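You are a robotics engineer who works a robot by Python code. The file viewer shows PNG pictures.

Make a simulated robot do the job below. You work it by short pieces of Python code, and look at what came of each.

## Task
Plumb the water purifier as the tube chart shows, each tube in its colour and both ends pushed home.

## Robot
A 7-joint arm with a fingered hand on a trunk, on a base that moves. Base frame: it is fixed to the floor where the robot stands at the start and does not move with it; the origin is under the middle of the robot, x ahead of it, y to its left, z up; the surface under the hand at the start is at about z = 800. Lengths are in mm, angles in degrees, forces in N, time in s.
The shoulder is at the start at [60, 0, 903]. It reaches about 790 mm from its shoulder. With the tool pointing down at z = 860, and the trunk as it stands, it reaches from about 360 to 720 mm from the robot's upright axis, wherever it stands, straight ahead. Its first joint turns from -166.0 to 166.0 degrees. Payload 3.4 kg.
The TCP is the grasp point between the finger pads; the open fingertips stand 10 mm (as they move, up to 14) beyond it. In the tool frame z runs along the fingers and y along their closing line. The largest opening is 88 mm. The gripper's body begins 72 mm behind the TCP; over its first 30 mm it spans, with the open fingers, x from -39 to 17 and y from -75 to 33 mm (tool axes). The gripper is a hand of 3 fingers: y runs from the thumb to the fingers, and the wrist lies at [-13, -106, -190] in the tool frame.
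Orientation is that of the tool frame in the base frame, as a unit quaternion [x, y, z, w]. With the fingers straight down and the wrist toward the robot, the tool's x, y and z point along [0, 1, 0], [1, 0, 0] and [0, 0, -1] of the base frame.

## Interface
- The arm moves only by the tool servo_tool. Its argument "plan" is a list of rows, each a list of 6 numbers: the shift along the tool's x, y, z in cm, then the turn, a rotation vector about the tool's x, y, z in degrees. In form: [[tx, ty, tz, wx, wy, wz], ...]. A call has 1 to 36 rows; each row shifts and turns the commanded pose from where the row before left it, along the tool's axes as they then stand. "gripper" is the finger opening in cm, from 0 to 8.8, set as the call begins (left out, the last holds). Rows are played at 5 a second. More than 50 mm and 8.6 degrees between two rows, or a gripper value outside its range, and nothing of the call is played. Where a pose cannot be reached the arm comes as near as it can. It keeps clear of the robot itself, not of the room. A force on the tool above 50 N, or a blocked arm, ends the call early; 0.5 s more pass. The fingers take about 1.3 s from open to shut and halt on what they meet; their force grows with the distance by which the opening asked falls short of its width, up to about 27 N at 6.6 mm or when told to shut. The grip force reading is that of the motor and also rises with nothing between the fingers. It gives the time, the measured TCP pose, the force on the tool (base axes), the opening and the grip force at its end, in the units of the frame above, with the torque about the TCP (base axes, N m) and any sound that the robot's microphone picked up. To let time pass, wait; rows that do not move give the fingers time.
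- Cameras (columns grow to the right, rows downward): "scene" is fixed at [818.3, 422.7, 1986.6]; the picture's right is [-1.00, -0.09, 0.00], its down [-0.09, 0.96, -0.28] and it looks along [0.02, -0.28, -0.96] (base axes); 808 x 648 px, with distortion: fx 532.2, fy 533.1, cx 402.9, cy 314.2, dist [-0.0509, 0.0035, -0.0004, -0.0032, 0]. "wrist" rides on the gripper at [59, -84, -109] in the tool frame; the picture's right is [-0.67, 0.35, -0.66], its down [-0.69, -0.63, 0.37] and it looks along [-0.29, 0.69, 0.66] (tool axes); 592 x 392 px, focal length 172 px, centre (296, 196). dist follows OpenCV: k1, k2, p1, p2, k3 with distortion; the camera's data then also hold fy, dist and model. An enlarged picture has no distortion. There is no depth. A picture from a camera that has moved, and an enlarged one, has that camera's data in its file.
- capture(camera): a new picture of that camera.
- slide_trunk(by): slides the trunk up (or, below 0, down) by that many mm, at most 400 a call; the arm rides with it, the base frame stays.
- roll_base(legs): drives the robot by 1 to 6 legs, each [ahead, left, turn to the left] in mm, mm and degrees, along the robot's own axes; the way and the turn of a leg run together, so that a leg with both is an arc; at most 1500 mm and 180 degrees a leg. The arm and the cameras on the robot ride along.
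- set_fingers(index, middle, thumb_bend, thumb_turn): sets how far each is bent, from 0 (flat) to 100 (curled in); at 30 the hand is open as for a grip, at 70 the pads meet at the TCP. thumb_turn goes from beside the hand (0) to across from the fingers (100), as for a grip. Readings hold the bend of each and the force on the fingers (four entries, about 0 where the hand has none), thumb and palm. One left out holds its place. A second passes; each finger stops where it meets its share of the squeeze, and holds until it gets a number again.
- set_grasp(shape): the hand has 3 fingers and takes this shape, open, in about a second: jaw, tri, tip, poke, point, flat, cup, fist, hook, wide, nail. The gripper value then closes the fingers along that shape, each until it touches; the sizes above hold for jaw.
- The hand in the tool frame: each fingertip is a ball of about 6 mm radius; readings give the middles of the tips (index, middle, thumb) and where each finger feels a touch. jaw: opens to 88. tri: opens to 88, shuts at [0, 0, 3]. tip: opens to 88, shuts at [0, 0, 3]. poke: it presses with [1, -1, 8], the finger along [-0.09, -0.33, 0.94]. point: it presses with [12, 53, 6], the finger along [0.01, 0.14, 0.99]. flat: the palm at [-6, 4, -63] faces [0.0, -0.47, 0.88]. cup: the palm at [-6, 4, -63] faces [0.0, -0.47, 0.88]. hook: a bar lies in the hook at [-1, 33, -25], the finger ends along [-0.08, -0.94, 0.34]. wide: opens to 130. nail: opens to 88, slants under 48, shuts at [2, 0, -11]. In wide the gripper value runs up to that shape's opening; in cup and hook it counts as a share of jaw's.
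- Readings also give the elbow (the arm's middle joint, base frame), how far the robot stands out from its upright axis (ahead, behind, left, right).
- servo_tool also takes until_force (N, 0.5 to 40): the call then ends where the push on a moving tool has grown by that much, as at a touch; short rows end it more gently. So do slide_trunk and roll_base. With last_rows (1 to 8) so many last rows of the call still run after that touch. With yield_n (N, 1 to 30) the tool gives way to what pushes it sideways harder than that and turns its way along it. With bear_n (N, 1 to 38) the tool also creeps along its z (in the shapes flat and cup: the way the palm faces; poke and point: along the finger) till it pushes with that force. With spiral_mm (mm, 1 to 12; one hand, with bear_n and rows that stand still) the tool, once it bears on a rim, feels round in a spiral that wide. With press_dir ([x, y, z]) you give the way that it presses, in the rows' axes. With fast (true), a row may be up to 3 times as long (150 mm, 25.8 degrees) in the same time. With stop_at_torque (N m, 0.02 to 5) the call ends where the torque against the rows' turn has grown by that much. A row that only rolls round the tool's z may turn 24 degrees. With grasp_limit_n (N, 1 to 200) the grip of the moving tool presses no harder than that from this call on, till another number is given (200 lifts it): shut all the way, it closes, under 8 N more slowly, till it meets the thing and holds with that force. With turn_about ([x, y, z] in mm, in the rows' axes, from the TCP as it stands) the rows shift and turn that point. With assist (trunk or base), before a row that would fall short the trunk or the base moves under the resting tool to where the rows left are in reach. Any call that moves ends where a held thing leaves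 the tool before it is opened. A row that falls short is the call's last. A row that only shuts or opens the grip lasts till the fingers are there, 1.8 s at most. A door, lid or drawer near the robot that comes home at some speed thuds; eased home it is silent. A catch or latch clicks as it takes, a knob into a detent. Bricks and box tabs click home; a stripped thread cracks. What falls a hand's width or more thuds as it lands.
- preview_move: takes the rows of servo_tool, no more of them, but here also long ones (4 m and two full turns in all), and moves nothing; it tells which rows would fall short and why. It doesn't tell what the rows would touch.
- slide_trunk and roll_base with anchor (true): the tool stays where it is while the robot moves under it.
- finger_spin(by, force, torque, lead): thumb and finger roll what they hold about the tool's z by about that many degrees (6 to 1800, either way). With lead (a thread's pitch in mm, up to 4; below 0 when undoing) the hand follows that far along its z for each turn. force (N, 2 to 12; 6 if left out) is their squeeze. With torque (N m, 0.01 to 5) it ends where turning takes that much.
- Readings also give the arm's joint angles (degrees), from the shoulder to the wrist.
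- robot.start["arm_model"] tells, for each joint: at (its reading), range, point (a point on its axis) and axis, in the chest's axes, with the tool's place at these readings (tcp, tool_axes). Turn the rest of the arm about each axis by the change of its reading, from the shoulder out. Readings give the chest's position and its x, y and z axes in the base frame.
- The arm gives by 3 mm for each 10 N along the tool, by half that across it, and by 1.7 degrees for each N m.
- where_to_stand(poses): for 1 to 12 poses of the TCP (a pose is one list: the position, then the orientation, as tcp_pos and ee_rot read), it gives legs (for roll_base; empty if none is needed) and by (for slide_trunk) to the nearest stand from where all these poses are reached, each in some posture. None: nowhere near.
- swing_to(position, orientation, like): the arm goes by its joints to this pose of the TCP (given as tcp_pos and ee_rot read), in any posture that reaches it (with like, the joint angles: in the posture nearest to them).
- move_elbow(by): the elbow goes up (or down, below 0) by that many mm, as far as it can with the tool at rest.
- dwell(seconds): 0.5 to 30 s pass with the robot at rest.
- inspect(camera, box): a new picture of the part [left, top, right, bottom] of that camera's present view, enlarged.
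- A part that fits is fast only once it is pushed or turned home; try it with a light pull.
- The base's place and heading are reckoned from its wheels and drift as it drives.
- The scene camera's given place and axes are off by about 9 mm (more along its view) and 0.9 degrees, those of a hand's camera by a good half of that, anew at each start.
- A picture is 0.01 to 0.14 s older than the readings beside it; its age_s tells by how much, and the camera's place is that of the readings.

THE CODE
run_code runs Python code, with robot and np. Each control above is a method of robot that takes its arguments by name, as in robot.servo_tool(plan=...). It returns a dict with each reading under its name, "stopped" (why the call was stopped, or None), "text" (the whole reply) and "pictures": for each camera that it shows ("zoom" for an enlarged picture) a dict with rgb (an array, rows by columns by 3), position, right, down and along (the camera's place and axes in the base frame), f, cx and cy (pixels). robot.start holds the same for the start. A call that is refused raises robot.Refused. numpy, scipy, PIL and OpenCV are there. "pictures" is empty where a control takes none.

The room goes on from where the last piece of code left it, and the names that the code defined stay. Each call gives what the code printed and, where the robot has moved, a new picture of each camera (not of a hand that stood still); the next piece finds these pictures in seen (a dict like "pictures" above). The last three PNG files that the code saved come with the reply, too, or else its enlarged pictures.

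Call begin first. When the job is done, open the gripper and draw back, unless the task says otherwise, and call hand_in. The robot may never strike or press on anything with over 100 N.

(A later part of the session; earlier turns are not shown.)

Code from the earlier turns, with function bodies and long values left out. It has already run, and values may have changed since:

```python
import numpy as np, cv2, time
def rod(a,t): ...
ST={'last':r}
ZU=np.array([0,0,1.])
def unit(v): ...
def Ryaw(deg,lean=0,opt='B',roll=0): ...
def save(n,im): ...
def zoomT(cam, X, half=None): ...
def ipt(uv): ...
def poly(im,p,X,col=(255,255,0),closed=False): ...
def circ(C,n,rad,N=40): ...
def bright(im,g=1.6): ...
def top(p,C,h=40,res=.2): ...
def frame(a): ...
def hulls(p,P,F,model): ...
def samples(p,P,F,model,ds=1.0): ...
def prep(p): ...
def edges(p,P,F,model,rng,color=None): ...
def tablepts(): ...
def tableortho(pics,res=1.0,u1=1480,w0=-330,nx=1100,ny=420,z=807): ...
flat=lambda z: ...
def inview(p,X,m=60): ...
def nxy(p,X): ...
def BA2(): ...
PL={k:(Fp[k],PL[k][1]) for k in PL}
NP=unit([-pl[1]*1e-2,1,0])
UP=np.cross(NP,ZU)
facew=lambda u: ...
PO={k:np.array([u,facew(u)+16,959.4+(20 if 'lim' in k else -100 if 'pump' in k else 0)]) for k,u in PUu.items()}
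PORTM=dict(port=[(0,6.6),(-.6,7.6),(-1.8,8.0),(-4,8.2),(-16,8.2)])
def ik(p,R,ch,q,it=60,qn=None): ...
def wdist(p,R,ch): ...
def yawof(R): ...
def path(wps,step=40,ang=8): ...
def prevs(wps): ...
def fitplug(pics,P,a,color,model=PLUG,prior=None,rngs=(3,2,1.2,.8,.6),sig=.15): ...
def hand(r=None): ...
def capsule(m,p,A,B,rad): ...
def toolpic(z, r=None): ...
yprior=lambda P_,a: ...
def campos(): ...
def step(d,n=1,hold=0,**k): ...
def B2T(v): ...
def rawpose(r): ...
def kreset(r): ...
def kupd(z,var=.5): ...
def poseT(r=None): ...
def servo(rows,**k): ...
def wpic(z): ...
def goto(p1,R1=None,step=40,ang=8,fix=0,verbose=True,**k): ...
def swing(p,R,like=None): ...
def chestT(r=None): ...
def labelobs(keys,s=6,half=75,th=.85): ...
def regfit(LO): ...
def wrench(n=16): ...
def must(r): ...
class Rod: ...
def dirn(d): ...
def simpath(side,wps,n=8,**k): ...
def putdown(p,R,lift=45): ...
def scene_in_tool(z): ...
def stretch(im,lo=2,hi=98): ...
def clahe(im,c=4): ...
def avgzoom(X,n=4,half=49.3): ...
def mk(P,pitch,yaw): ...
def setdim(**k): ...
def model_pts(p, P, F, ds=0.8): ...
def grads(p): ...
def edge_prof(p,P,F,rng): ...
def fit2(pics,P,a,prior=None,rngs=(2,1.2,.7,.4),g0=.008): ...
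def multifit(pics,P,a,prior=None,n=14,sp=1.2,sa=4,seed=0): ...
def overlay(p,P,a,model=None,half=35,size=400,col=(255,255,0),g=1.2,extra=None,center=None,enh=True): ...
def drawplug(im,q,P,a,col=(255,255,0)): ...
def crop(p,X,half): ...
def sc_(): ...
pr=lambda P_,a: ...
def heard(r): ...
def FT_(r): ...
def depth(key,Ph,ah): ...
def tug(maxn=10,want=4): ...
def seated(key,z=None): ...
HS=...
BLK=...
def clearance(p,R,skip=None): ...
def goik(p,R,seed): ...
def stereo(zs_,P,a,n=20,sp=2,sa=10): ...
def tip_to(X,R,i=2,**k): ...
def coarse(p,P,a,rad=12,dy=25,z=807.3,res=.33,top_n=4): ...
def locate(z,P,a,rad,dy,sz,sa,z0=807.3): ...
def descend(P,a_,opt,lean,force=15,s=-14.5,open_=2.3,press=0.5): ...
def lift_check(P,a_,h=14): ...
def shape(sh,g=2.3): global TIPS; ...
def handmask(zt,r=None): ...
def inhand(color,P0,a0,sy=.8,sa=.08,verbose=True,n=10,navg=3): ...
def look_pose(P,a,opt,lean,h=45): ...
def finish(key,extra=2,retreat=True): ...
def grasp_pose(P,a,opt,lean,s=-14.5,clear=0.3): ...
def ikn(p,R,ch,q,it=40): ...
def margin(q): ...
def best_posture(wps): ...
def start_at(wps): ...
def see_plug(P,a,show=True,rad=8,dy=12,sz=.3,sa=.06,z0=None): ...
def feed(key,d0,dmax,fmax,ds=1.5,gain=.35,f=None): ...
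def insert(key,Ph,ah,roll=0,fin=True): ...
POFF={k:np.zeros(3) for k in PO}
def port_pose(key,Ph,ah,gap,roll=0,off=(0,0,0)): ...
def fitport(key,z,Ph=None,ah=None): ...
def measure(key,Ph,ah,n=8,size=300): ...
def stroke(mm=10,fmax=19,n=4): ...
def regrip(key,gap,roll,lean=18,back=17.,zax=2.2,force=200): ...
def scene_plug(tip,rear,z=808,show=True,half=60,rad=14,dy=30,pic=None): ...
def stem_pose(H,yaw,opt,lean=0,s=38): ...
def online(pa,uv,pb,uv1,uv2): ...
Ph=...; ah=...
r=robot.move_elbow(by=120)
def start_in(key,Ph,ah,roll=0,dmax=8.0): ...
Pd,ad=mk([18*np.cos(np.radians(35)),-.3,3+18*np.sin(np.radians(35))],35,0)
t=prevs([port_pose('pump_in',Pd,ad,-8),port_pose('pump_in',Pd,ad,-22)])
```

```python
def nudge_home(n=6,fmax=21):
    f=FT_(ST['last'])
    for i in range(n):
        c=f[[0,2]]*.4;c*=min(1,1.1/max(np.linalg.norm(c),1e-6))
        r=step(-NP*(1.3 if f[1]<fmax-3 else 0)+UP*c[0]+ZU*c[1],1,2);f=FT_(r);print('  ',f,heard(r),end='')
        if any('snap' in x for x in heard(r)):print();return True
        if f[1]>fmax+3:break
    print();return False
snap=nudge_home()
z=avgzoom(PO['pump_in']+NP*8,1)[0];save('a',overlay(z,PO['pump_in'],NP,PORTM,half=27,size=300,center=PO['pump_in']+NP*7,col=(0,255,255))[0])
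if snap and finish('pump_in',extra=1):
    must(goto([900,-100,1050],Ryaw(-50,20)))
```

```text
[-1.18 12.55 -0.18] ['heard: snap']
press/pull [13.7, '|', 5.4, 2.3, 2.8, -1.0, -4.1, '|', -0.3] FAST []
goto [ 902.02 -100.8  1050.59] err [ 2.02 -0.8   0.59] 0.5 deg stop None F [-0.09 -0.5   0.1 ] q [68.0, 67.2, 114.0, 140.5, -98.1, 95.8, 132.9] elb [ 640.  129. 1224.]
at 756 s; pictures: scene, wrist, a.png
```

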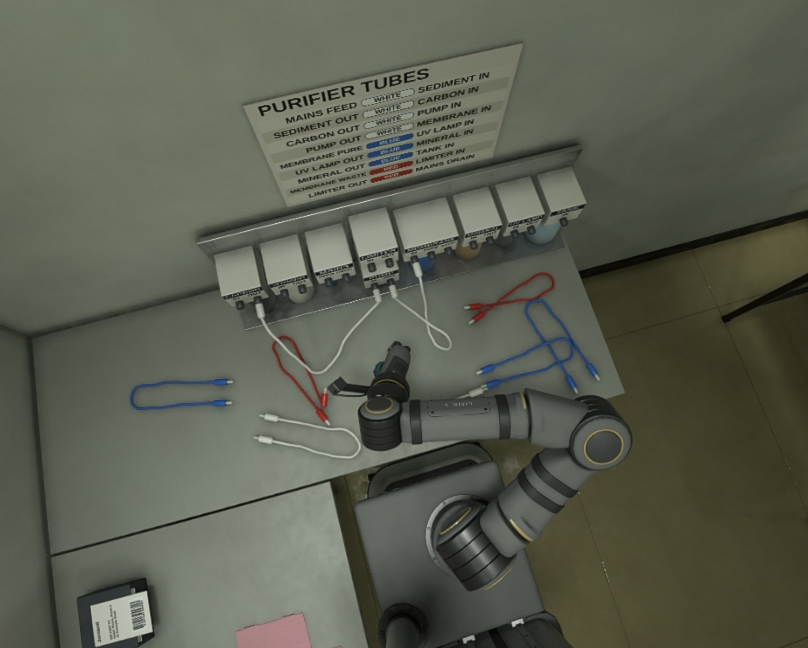

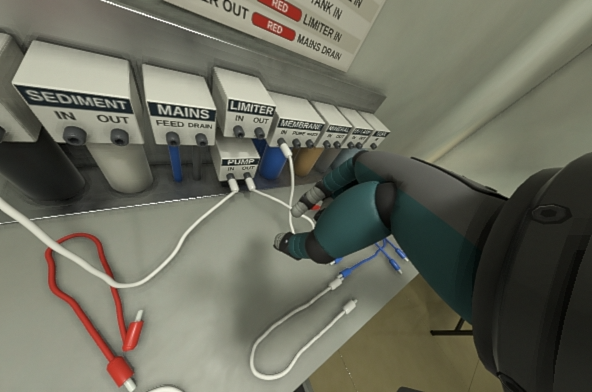

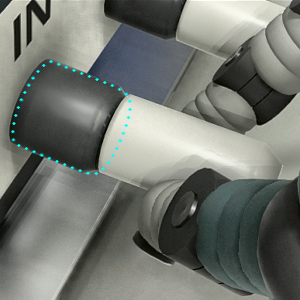

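```python
def insert(key,Ph,ah,roll=0,fin=True,rg=None):
    o=start_in(key,Ph,ah,roll,dmax=8)
    if o is None or o[0]<7 or o[1][1]>7.5:print('NOT STARTED');hand();return False
    ims=ST['ims'][:1]
    if rg:ims.append(regrip(key,6.5,roll,**rg))
    else:servo([[0]*6],gripper=0,grasp_limit_n=22)
    snap=stroke(12,18)
    if not snap and ST['last']['finger_force']>10:snap=nudge_home()
    z=avgzoom(PO[key]+NP*8,1)[0];ims.append(overlay(z,PO[key]+POFF[key],NP,PORTM,half=27,size=300,center=PO[key]+NP*7,col=(0,255,255))[0]);save('a',np.hstack(ims))
    if not snap:print('NO SNAP');hand();return False
    return finish(key,extra=1) if fin else True
def approach(P,a_,lean,later,h=42,up=(0,30,90),**k):
    lp=look_pose(P,a_,'B',lean,h);gp=grasp_pose(P,a_,'B',lean);print('clear',clearance(*lp)[0],clearance(*gp)[:2],'cam',(gp[0]+gp[1]@[62,-91,-116]).round(),'wrist',(gp[0]+gp[1]@[-13,-106,-190]).round())
    if not start_at([(lp[0]+up,lp[1]),lp,gp]+later):raise RuntimeError('reach')
    must(goto(*lp,fix=1,verbose=False,until_force=3) if False else goto(*lp,fix=1,verbose=False,step=20));f=FT_(servo([[0]*6]*2))
    if np.linalg.norm(f)>1.5:print('CONTACT?',f)
    return see_plug(P,a_,**k)[:2]
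P,a_,zs=scene_plug((259,415),(277,419),show=False)
Px,ax=mk([11.5,-.5,12.8],40,0)
for ro in (0,-10,-15):print(ro,wdist(*port_pose('carbon_in',Px,ax,-20,ro),chestT()),clearance(*port_pose('carbon_in',Px,ax,-20,ro),'carbon_in'))
P,a_=approach(P,a_,41,[([1170,-170,930],Ryaw(-80,41)),port_pose('carbon_in',Px,ax,40,-12),port_pose('carbon_in',Px,ax,-20,-12)])
if ST['score']>.6:
    descend(P,a_,'B',41,force=14,s=-15.5)
    Ph,ah=lift_check(P,unit([a_[0],a_[1],0]),8);p0,R0=poseT()
    must(goto(p0,rod(ZU,np.radians(-25))@R0,ang=3,verbose=False));Ph,ah,zt=inhand(None,Ph,ah,n=6,navg=1)
    save('ih',np.hstack([overlay(zt,Ph,ah,half=24,size=300)[0],overlay(zoomT('scene',P),P,a_,half=90,size=300)[0]]))
```

```text
scene plug [1188.08 -102.89  807.92] yaw -28 score 0.73
0 588.268672926753 [(3.2, 'carbon_out', 3), (5.0, 'carbon_out', 1), (7.8, 'carbon_out', 0)]
-10 569.7216185735713 [(-2.3, 'carbon_out', 3), (4.7, 'carbon_out', 1), (4.8, 'carbon_out', 0)]
-15 560.1350420429759 [(-4.9, 'carbon_out', 3), (3.5, 'carbon_out', 0), (3.8, 'carbon_out', 2)]
clear (43.9, 'table', 1) [(1.9, 'table', 1), (7.6, 'table', 6)] cam [1190.   -1.  938.] wrist [1104.   62.  944.]
posture [-66.  17.  -8. 139.  64. -38.  30.] margin 35 err 0.0 end [-39.  71.  13.  34. 123. -80. -15.]
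swing [1138.59  -47.33  942.04] None [-62.8, 17.6, -4.1, 139.8, 63.7, -38.9, 30.4] elb [ 941.  195. 1351.]
every row is in reach
plug [1188.23 -102.14  808.53] yaw -27.5 pitch -0.6 score 0.87/136 moved [0.15 0.75 0.61]
down at [0.19 0.42 1.08] [0.3, 0.0, 0.1, 0.0, 0.8, 0.0] [None, None, [-3.7, -20.1, 9.5]]
w 10.7 ff 5.9 [6.3, 0.1, 0.0, 0.1, 7.3, 0.0] tips [[1.3, 9.9, 2.4], [-6.6, -2.9, -42.8], [0.7, -13.1, 2.1]] touch [[0.3, 6.9, 2.5], None, [-0.3, -9.0, 3.8]] F [0.2  0.24 1.5 ] stop None []
inhand P [12.87 -2.12 12.88] pitch 40.4 yaw -2.3 tip [23.37 -2.67 21.82] y0 -0.6 score 0.84/102
inhand P [13.14 -2.59 12.37] pitch 39.5 yaw -3.3 tip [23.76 -3.38 21.15] y0 -0.6 score 0.80/102
at 772 s; pictures: scene, wrist, look.png, ih.png
```

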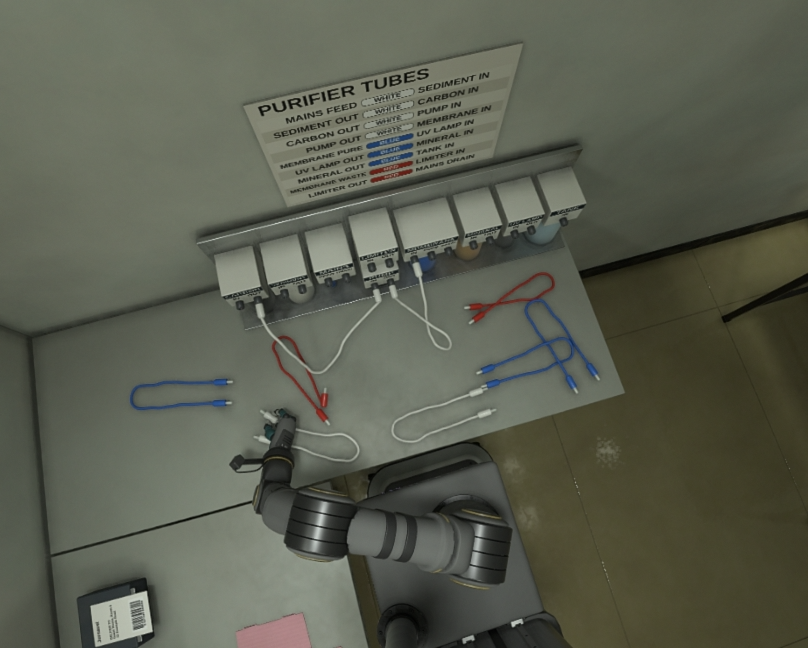

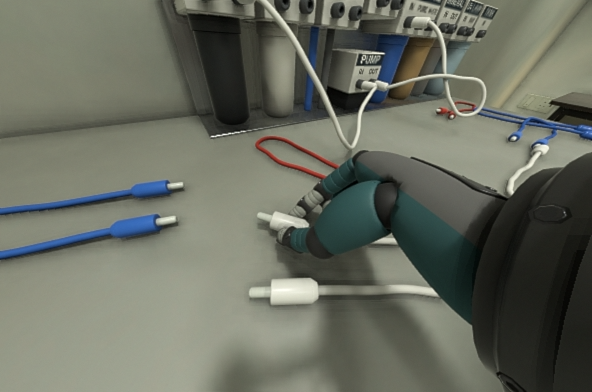

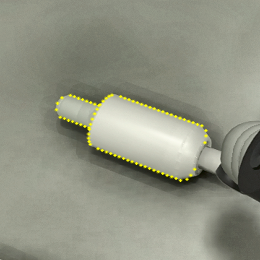

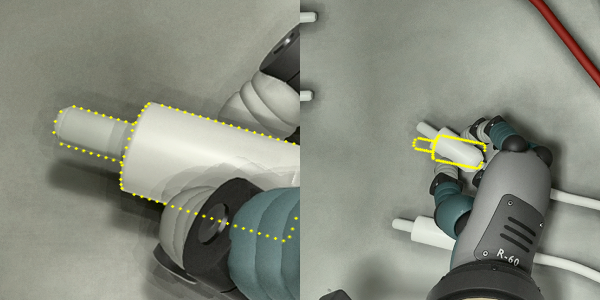

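```python
must(goto(p0,R0,ang=3,verbose=False));goto(p0-[0,0,9],R0,step=1.5,until_force=2.2,verbose=False);servo([[0]*6]*2,gripper=2.3);goto(p0+[0,0,40],R0,verbose=False,step=12)
P,a_=PL['W4b'];P=P+[0,0,1]
lp=look_pose(P,a_,'B',43,42);must(goto(*lp,fix=1,verbose=False));P,a_,z=see_plug(P,a_,rad=12,show=False)
if ST['score']>.6:
    descend(P,a_,'B',43,force=14,s=-15.5)
    Ph,ah=lift_check(P,unit([a_[0],a_[1],0]),10)
    for w_ in (([1200,-110,870],Ryaw(-55,43)),([1185,-180,940],Ryaw(-78,43,roll=8))):
        must(goto(*w_,step=8,ang=3,verbose=False));Ph,ah,zt=inhand(None,Ph,ah,n=6,navg=1)
    save('ih',overlay(zt,Ph,ah,half=24,size=260)[0]);hand()
```

```text
plug [1211.51  -59.53  808.74] yaw -30.0 pitch -0.4 score 0.85/136 moved [-0.03 -0.2   0.74]
down at [ 0.09 -0.09  0.73] [0.1, 0.0, 0.0, 0.0, 1.1, 0.0] [None, None, [-3.8, -18.8, 10.2]]
w 8.7 ff 6.6 [6.6, 0.0, 0.0, 0.0, 6.9, 0.0] tips [[0.0, 11.2, 3.3], [-8.5, -3.1, -43.7], [-0.4, -11.7, 2.6]] touch [[-0.1, 8.4, 4.4], None, [0.1, -7.1, 3.5]] F [ 0.05 -0.98  1.6 ] stop None []
inhand P [10.76 -1.14 12.53] pitch 42.7 yaw -0.6 tip [20.91 -1.28 21.88] y0 -0.2 score 0.81/96
inhand P [11.23  0.64 13.68] pitch 36.5 yaw -0.1 tip [22.33  0.61 21.89] y0 -0.3 score 0.80/99
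inhand P [11.97  0.65 12.93] pitch 29.8 yaw -0.4 tip [23.95  0.55 19.77] y0 -0.3 score 0.85/100
w 8.4 ff 6.4 [5.8, 0.0, 0.0, 0.1, 6.1, 0.0] tips [[0.0, 11.2, 3.3], [-7.3, -0.7, -48.2], [0.7, -11.8, 2.7]] touch [[-0.5, 7.1, 3.8], None, [0.2, -6.8, 4.1]] F [ 0.19 -0.07 -0.2 ] stop None []
at 792 s; pictures: scene, wrist, ih.png
```

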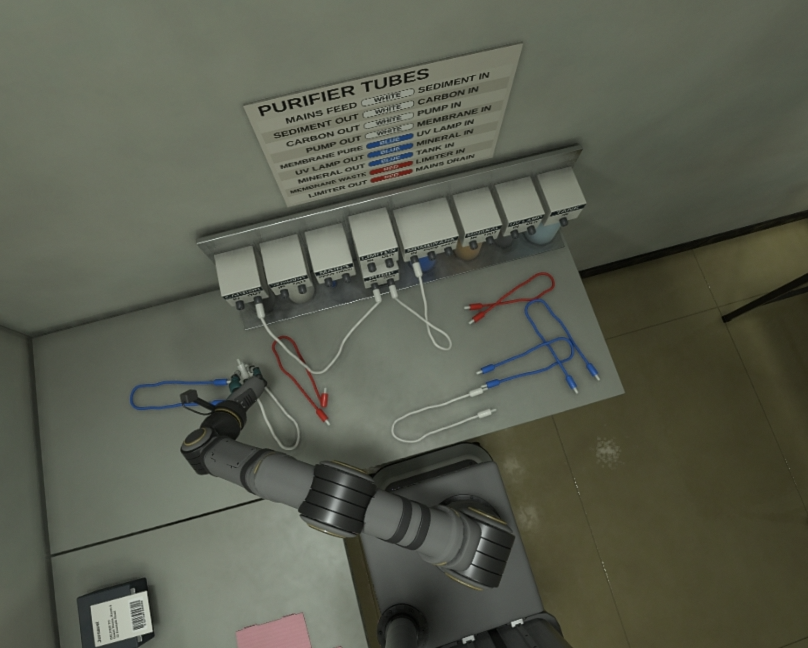

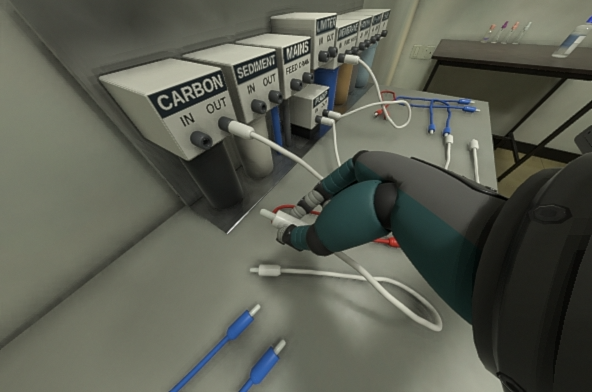

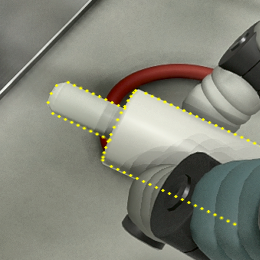

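```python
Ph,ah,zt=inhand(None,Ph,ah,n=4,navg=1)
ST['last']=robot.dwell(seconds=4);Ph,ah,zt=inhand(None,Ph,ah,n=4,navg=1)
print(chestT()[0],wrench(8))
for lean in (25,30,35,40):
    Px,ax=mk([17*np.cos(np.radians(lean)),0,4+17*np.sin(np.radians(lean))],lean,0)
    print(lean,[(ro,int(wdist(*port_pose('carbon_in',Px,ax,-10,ro),chestT())),clearance(*port_pose('carbon_in',Px,ax,-10,ro),'carbon_in')[:2]) for ro in (-15,-22)])
save('ih',overlay(zt,Ph,ah,half=24,size=200)[0])
```

```text
inhand P [11.98  0.65 12.94] pitch 29.7 yaw -0.5 tip [23.96  0.54 19.78] y0 -0.3 score 0.84/100
inhand P [11.99  0.64 12.94] pitch 29.5 yaw -0.6 tip [24.    0.5  19.73] y0 -0.3 score 0.84/100
[ 844.59  304.27 1111.04] (array([-0.14, -0.19,  0.29]), array([ 3.4 , 14.36,  7.25]), array([18.54, 17.98, 14.14]))
25 [(-15, 576, [(3.8, 'carbon_out', 3), (4.3, 'carbon_out', 0)]), (-22, 561, [(0.8, 'carbon_out', 3), (2.6, 'carbon_out', 0)])]
30 [(-15, 566, [(4.1, 'carbon_out', 3), (4.3, 'carbon_out', 0)]), (-22, 551, [(1.9, 'carbon_out', 2), (2.0, 'carbon_out', 3)])]
35 [(-15, 557, [(4.3, 'carbon_out', 0), (4.7, 'carbon_out', 3)]), (-22, 543, [(1.0, 'carbon_out', 2), (2.7, 'carbon_out', 0)])]
40 [(-15, 550, [(4.2, 'carbon_out', 0), (4.6, 'carbon_out', 2)]), (-22, 536, [(-0.0, 'carbon_out', 2), (2.7, 'carbon_out', 0)])]
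at 799 s; pictures: scene, wrist, ih.png
```

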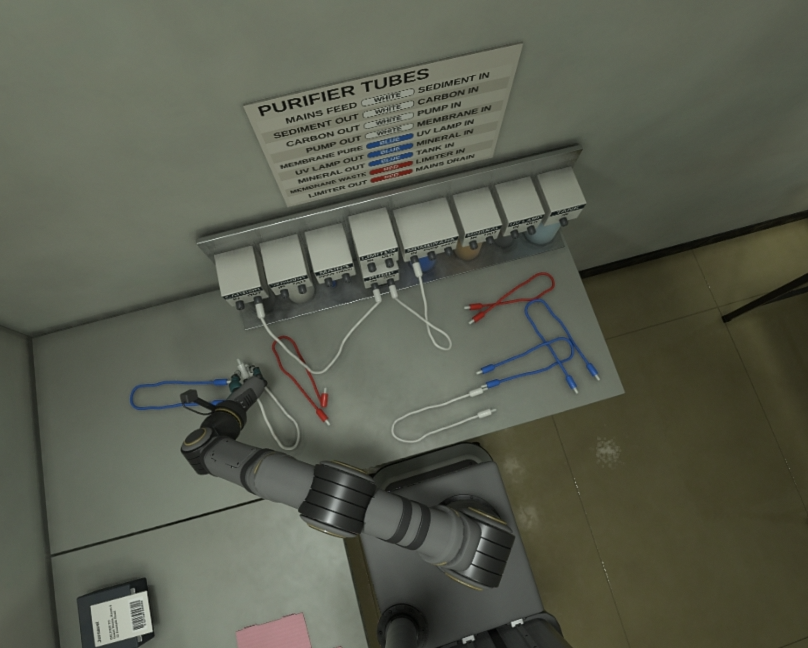

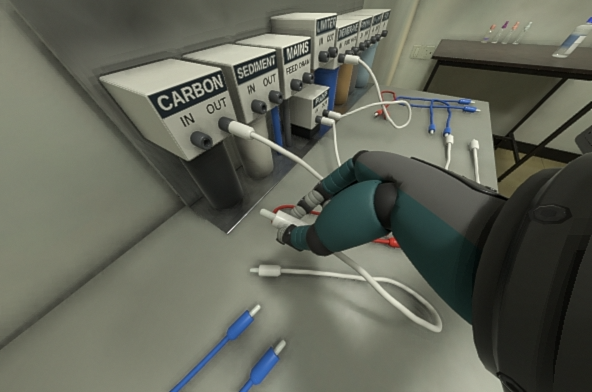

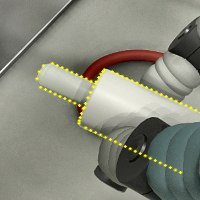

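```python
import inspect as _I
print(poseT()); print(Ph,ah)
from PIL import Image
p=robot.capture(camera='scene')['pictures']['scene']; Image.fromarray(p['rgb']).save('s.png')
p=robot.capture(camera='wrist')['pictures']['wrist']; Image.fromarray(p['rgb']).resize((1184,784)).save('w.png')
```

```text
(array([1183.74, -181.18,  939.51]), array([[ 0.05, -0.97,  0.25],
       [-0.73, -0.2 , -0.65],
       [ 0.68, -0.15, -0.72]]))
[11.99  0.64 12.94] [ 0.87 -0.01  0.49]
at 799 s; pictures: s.png, w.png
```

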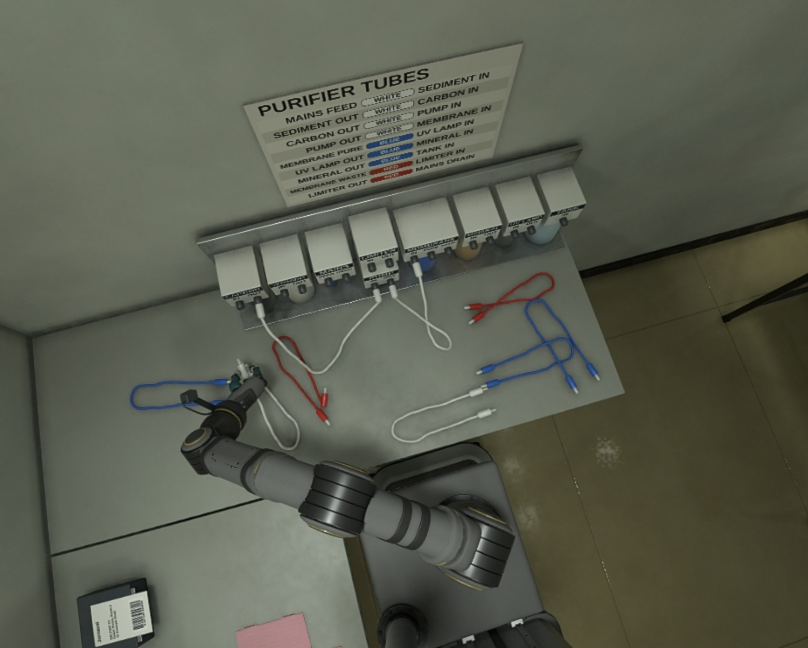

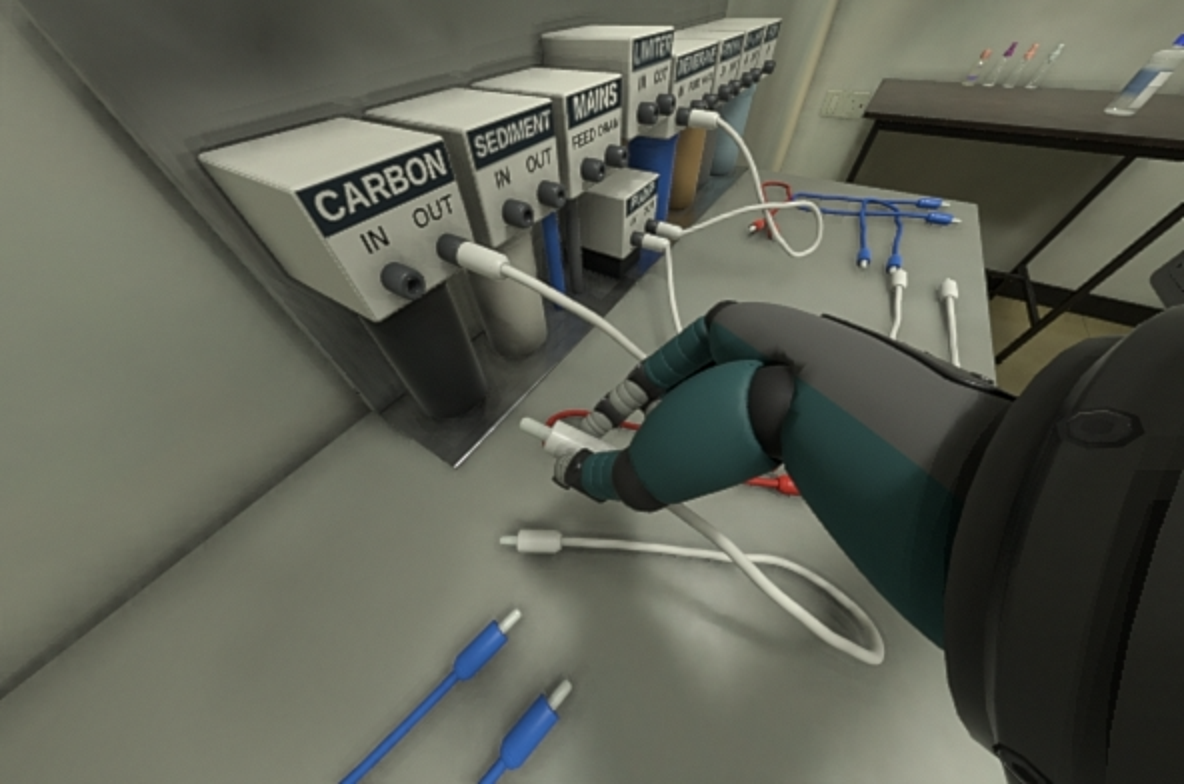

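```python
print(HS)
for roll in (-15,-18,-20):
    w=[port_pose('carbon_in',Ph,ah,g,roll) for g in (30,4,-8)]
    print(roll,prevs(w),clearance(*w[-1],skip='carbon_in'),wdist(*w[-1],chestT()))
```

```text
[((5, 17, -8), 8), ((-9, 17, -8), 8), ((7, 27, -28), 9), ((-11, 27, -28), 9), ((9, 26, -50), 10), ((-13, 26, -50), 10), ((0, -20, -8), 8), ((-2, -30, -25), 10), ((-6, -38, -48), 16), ((3, 12, -78), 15), ((-22, 12, -78), 15), ((3, -20, -88), 15), ((-24, -20, -88), 15), ((-11, -52, -88), 27), ((-13, -64, -134), 42), ((-13, -85, -162), 42), ((-13, -106, -190), 55), ((62, -91, -116), 20), ((42, -82, -128), 10)]
-15 every row is in reach [(5.3, 'carbon_out', 1), (5.4, 'carbon_out', 0), (5.5, 'carbon_out', 3)] 569.371154559345
-18 every row is in reach [(4.3, 'carbon_out', 3), (4.5, 'carbon_out', 0), (5.0, 'carbon_out', 1)] 562.9898047341926
-20 every row is in reach [(3.5, 'carbon_out', 3), (3.9, 'carbon_out', 0), (4.8, 'carbon_out', 1)] 558.7270666630917
at 799 s; pictures: scene, wrist
```

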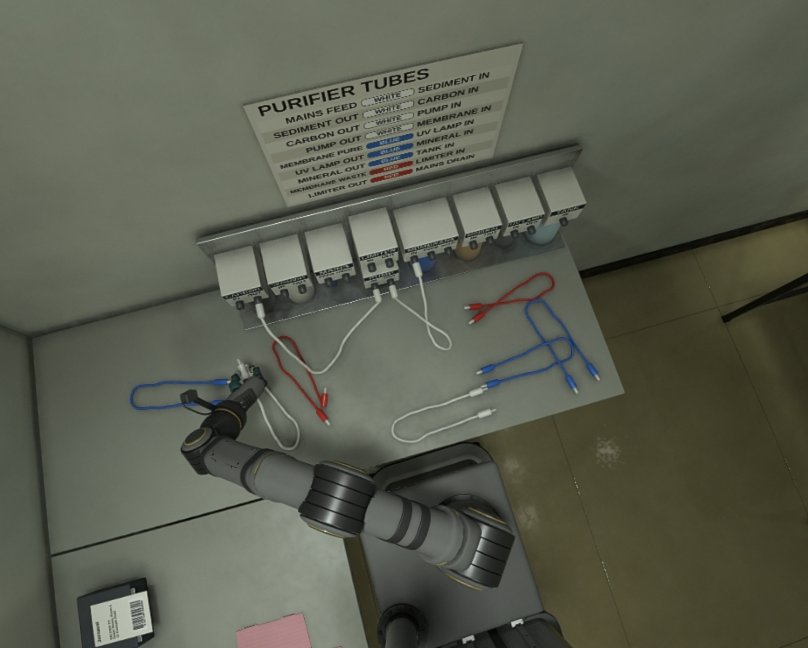

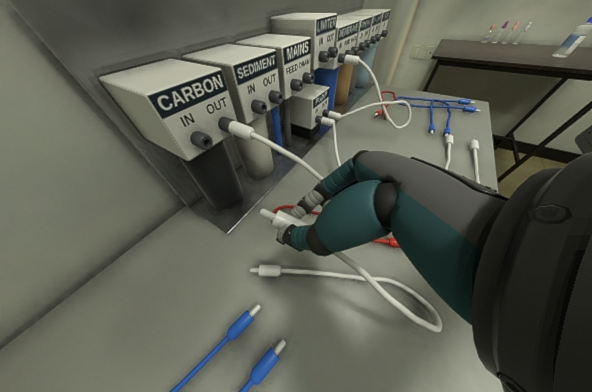

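```python
key='carbon_in';roll=-17
pp=port_pose(key,Ph,ah,30,roll)
must(goto(pp[0]+[8,15,8],pp[1],step=15,ang=5))
must(goto(*pp,step=6,fix=1))
Ph,ah,ims=measure(key,Ph,ah);save('a',np.hstack(ims));hand()
```

```text
goto [1166.45 -231.13  971.89] err [ 1.09  0.84 -0.87] 0.1 deg stop None F [-0.01  0.54 -0.7 ] q [-37.9, 53.9, 13.5, 58.5, 134.7, -75.2, -13.5] elb [ 993.   71. 1239.]
goto [1157.39 -246.59  965.08] err [0.03 0.37 0.31] 0.1 deg stop None F [ 0.42 -0.59 -0.9 ] q [-36.5, 55.8, 13.3, 56.4, 134.3, -74.3, -15.1] elb [ 992.   64. 1228.]
inhand P [12.54 -0.94 10.28] pitch 29.0 yaw 0.9 tip [24.61 -0.74 16.97] y0 -0.3 score 0.79/100
port [ 2.02 -0.35 -0.48] (41, 61) | tip-port u -1.6 gap 31.4 z 3.9 axis off u -1.5 z 0.1 deg
w 8.4 ff 5.6 [5.9, 0.0, 0.1, 0.0, 5.9, 0.0] tips [[0.0, 11.2, 3.3], [-7.3, -0.7, -48.2], [0.7, -11.8, 2.7]] touch [[0.3, 6.5, 4.5], None, [-0.6, -6.9, 3.7]] F [ 0.42 -0.59 -0.9 ] stop None []
at 803 s; pictures: scene, wrist, a.png
```

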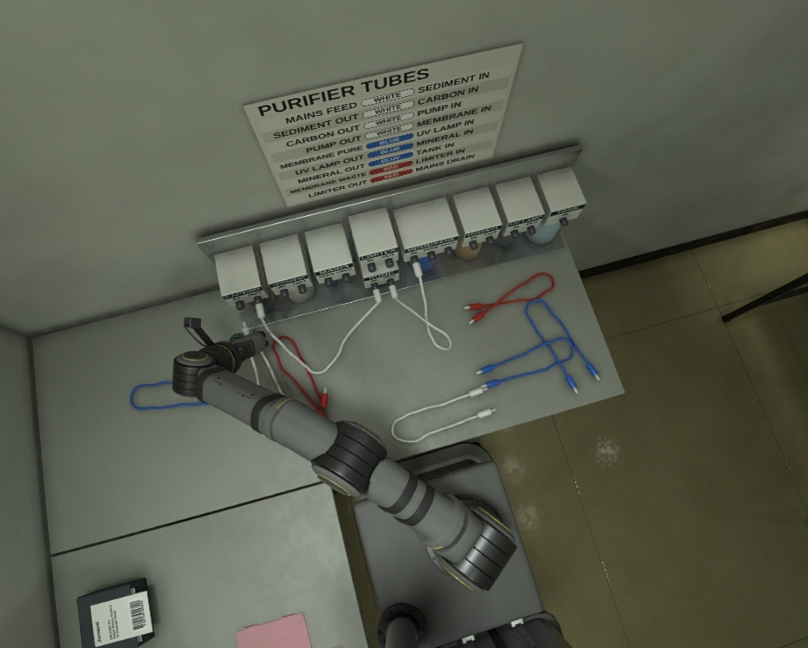

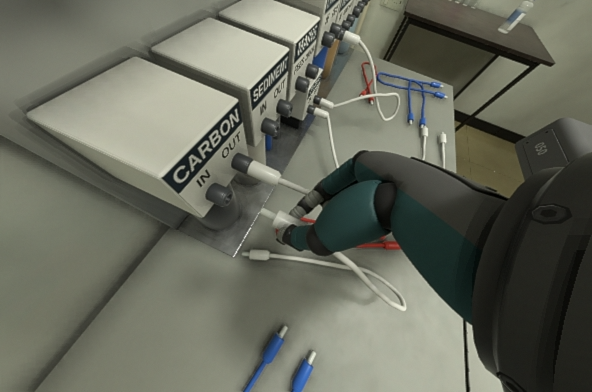

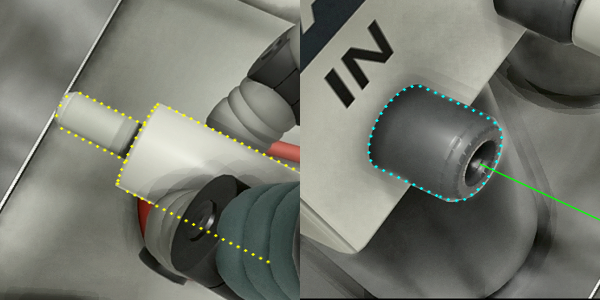

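```python
Ph=Ph+np.array([-.2,.4,.6])
o=start_in(key,Ph,ah,roll,dmax=8);print(o);hand()
```

```text
inhand P [12.62 -0.82 10.57] pitch 28.3 yaw 0.4 tip [24.76 -0.71 17.12] y0 -0.3 score 0.80/100
port [ 2.24 -0.37 -0.59] (45, 55) | tip-port u -0.0 gap 4.5 z 0.9 axis off u 0.5 z 0.5 deg
0.0:-0(-0,-0) 2.0:1(0,-0) 4.0:4(-1,-1) 6.0:6(-2,-1) 8.0:8(-0,0) lat [-0.55 -0.28]
(8.0, array([-0.38,  7.59,  0.43]))
w 8.7 ff 13.9 [13.6, 0.1, 0.0, 0.0, 12.9, 0.0] tips [[0.2, 10.5, 3.0], [-7.3, -0.7, -48.2], [1.1, -10.3, 2.9]] touch [[0.1, 7.7, 4.2], None, [0.7, -7.0, 3.7]] F [-0.31  8.37  0.3 ] stop None []
at 811 s; pictures: scene, wrist, a.png
```

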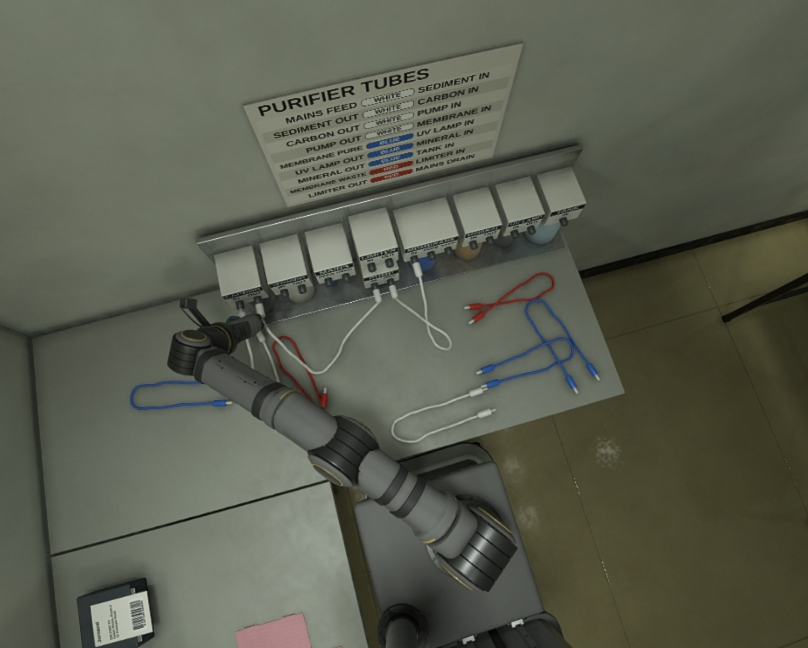

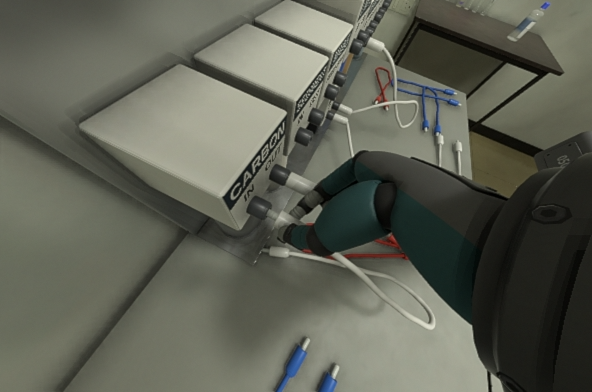

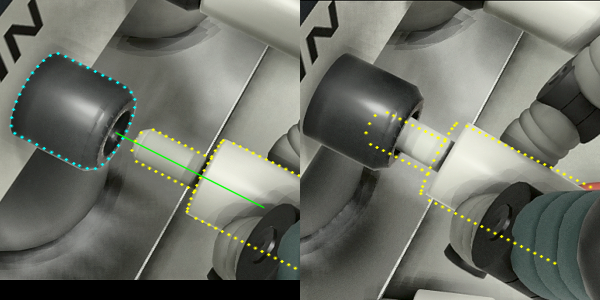

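```python
servo([[0]*6],gripper=0,grasp_limit_n=22);hand()
snap=stroke(12,18);hand()
if not snap and ST['last']['finger_force']>10:snap=nudge_home()
z=avgzoom(PO[key]+NP*8,1)[0];save('a',overlay(z,PO[key]+POFF[key],NP,PORTM,half=27,size=300,center=PO[key]+NP*7,col=(0,255,255))[0]);print(snap)
```

```text
w 7.8 ff 21.6 [20.9, 0.0, 0.0, 0.1, 20.5, 0.1] tips [[0.2, 10.5, 3.0], [-7.3, -0.7, -48.2], [1.0, -9.9, 2.0]] touch [[0.6, 8.3, 3.3], None, [1.4, -6.7, 2.7]] F [-0.25  7.7   1.1 ] stop None []
stroke [-1.76 10.87  1.7 ] [-1.94 11.78  2.1 ] ['heard: snap'] False
w 7.5 ff 21.9 [23.0, 0.0, 0.0, 0.0, 22.5, 0.0] tips [[0.2, 10.5, 3.0], [-7.3, -0.7, -48.2], [-0.4, -10.4, 2.0]] touch [[-0.4, 8.1, 3.5], None, [-0.8, -6.1, 2.7]] F [-1.   11.32  1.9 ] stop None []
True
at 814 s; pictures: scene, wrist, a.png
```

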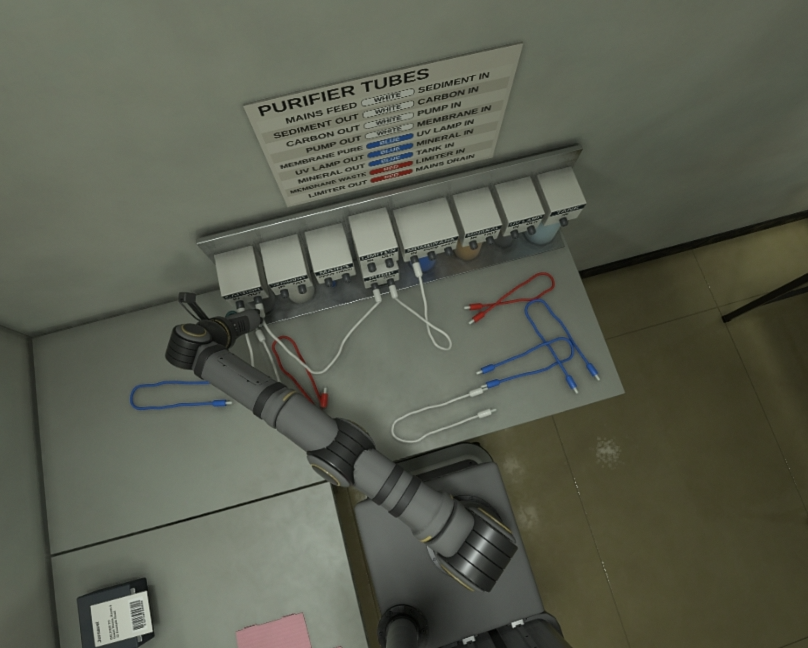

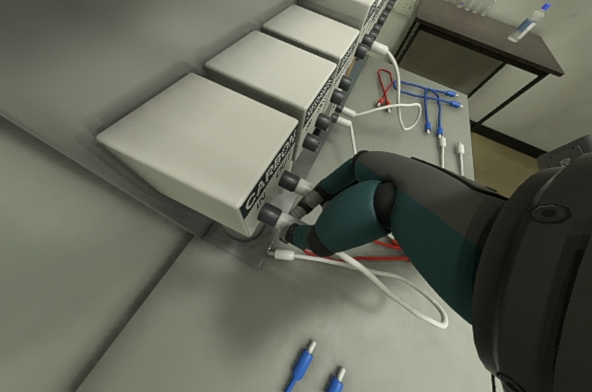

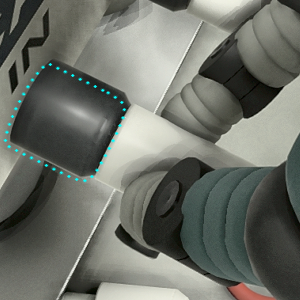

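```python
ok=finish(key,extra=1)
p,R=poseT();print(p)
z=zoomT('scene',np.array([1130,-200,808.]),130);save('a',cv2.resize(z['rgb'],(700,700)))
```

```text
press/pull [13.3, '|', 2.0, 1.1, -1.8, -3.8, -5.5, '|', 0.3] FAST []
[1151.68 -202.79 1020.92]
at 826 s; pictures: scene, wrist, a.png
```

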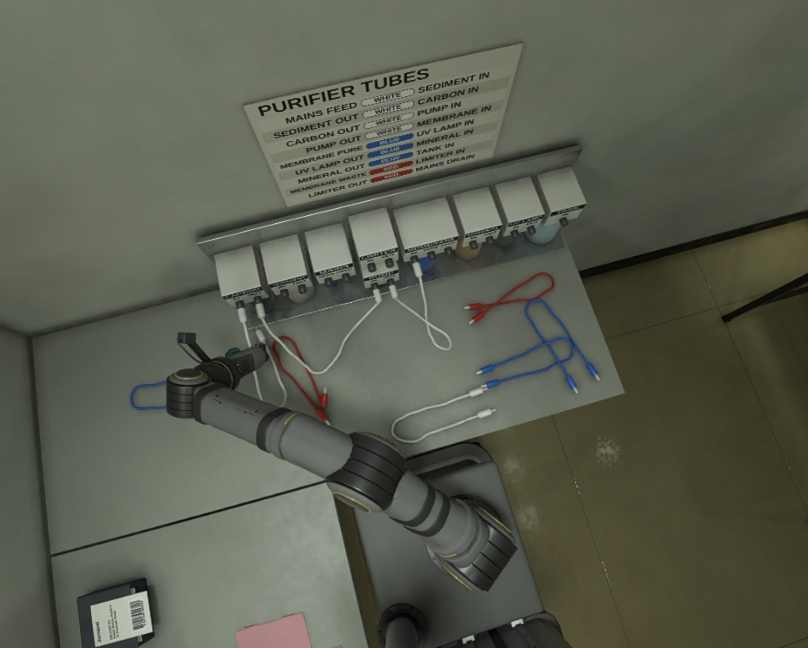

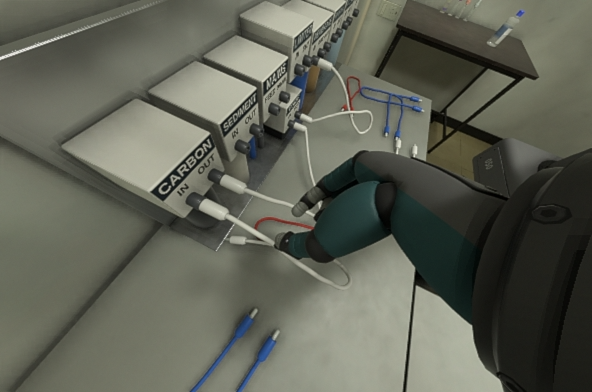

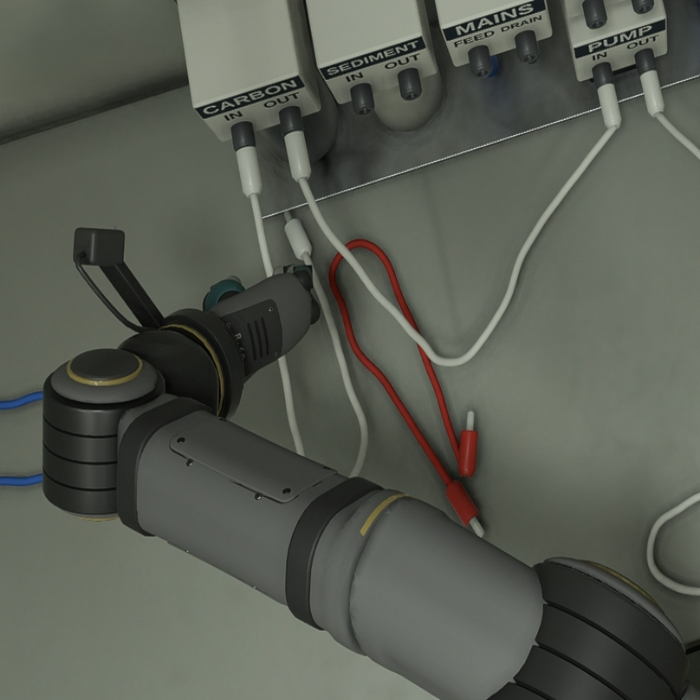

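```python
p,R=poseT()
must(goto([1230,-90,1020],Ryaw(-75,25),step=30))
W1=zoomT('wrist',np.array([1165,-230,830.]),130)
Image.fromarray(W1['rgb']).save('w1.png')
must(goto([1230,60,1020],Ryaw(-60,25),step=40))
z=zoomT('scene',np.array([1130,-170,808.]),150);save('a',cv2.resize(z['rgb'],(800,800)));ZS=z
```

```text
goto [1229.04  -90.24 1021.32] err [-0.96 -0.24  1.32] 0.4 deg stop None F [ 0.09 -0.04 -0.6 ] q [-52.2, 47.4, 20.9, 65.2, 126.6, -93.8, -18.2] elb [1022.  128. 1264.]
goto [1228.1    58.8  1020.37] err [-1.9  -1.2   0.37] 0.3 deg stop None F [-0.47  0.72 -0.1 ] q [-60.6, 30.0, 27.8, 95.2, 129.3, -87.3, -6.9] elb [ 986.  184. 1320.]
at 829 s; pictures: scene, wrist, w1.png, a.png
```

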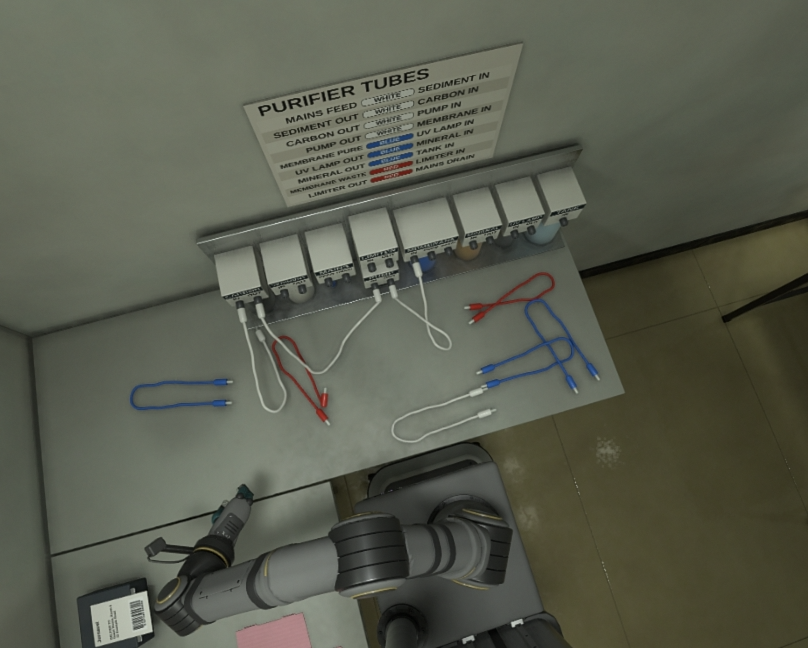

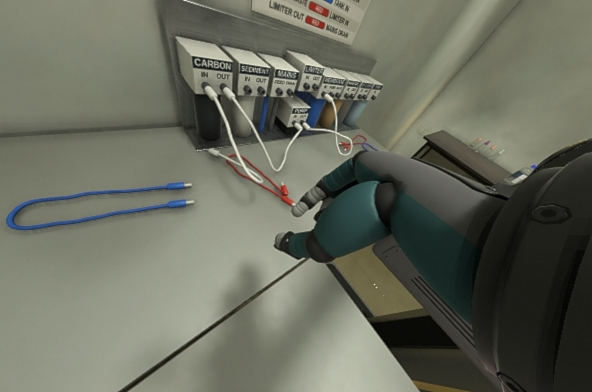

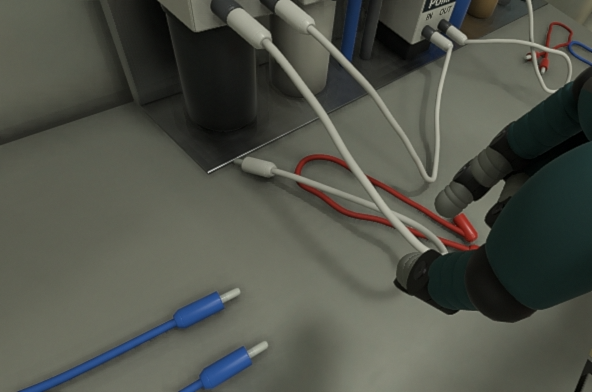

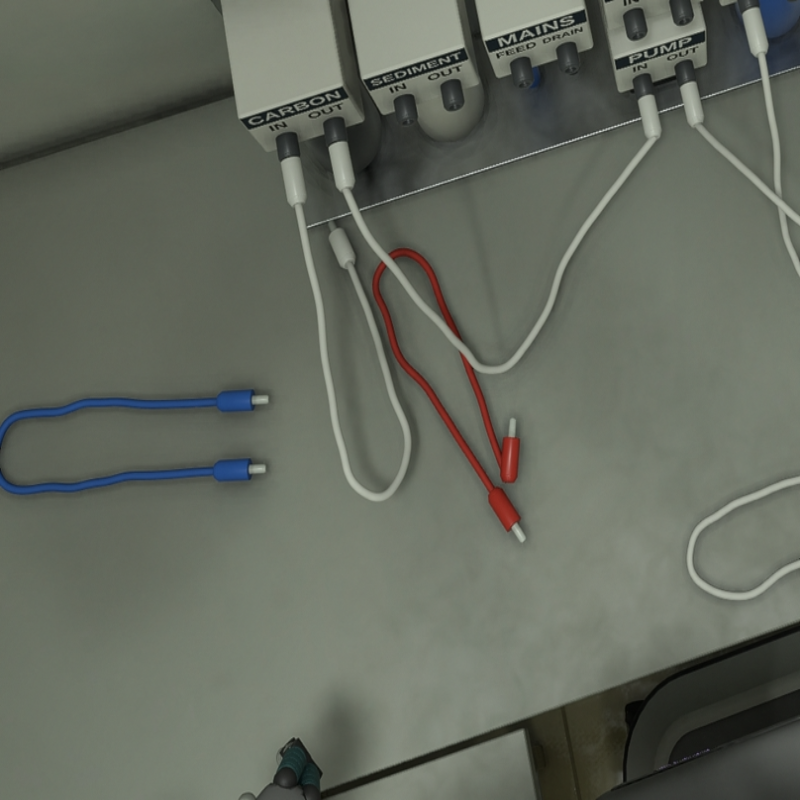

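```python
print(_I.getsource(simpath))
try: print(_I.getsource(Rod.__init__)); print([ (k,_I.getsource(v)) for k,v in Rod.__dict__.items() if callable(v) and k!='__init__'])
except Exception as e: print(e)
P,a,zs=scene_plug((333*ZS['rgb'].shape[1]/800,222*ZS['rgb'].shape[0]/800),(349*ZS['rgb'].shape[1]/800,266*ZS['rgb'].shape[0]/800),pic=ZS)
print(ZS['rgb'].shape,W1['rgb'].shape)
sx=ZS['rgb'].shape[1]/800;sy=ZS['rgb'].shape[0]/800
P,a=stereo([zs,W1],P,a)
print(BLK)
```

```text
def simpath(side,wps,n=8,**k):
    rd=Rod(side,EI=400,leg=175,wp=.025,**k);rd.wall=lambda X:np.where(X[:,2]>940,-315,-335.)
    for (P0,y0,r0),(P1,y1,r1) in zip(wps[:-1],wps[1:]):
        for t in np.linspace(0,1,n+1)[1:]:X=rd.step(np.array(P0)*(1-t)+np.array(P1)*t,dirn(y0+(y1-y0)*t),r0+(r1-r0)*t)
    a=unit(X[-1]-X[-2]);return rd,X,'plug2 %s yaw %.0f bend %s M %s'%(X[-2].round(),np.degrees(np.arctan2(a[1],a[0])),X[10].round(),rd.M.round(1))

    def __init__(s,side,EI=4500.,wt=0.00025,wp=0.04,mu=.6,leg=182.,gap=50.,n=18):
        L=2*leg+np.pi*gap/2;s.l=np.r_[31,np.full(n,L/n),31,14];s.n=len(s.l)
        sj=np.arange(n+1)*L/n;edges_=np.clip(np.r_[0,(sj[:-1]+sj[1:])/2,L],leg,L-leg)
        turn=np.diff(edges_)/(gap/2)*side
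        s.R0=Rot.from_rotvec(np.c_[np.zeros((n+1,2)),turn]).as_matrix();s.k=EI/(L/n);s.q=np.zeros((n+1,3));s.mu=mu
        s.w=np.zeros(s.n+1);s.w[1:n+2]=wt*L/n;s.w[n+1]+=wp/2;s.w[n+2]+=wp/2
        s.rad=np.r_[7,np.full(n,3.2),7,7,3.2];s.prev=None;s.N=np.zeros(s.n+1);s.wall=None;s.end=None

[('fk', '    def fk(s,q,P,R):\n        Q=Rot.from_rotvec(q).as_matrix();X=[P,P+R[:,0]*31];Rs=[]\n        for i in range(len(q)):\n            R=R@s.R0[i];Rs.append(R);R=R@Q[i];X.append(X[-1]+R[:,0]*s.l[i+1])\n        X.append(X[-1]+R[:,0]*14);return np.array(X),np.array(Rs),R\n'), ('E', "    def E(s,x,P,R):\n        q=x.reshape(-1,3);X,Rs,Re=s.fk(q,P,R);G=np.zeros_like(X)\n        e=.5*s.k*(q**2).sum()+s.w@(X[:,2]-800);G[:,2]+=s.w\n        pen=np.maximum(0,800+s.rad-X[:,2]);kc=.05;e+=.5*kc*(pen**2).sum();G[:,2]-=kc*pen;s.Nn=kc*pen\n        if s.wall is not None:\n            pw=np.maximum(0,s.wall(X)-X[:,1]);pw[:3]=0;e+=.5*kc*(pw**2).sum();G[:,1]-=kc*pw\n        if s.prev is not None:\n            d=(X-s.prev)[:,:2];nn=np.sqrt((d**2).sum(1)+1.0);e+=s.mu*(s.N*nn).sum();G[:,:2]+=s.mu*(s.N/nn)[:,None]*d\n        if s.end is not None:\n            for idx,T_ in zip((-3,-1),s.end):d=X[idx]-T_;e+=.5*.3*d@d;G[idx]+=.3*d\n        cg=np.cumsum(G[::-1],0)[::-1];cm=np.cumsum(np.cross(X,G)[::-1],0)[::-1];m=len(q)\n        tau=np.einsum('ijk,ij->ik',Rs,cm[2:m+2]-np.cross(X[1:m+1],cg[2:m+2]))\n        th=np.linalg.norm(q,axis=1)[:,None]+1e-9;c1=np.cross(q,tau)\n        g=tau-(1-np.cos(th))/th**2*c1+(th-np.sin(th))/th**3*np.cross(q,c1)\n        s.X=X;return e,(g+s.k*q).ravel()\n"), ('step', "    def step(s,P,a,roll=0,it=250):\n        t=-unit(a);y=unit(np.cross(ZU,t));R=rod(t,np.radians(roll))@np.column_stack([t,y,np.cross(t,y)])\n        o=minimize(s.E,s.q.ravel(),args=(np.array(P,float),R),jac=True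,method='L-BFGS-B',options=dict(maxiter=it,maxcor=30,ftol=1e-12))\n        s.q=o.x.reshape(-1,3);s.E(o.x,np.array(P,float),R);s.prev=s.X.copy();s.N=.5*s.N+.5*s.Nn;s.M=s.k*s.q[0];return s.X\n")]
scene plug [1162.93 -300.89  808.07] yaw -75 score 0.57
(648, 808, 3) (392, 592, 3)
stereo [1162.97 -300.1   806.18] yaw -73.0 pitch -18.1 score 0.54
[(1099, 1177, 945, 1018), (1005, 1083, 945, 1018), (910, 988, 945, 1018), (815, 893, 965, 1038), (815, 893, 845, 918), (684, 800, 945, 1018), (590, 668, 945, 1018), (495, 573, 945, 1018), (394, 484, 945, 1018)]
at 829 s; pictures: sp.png
```

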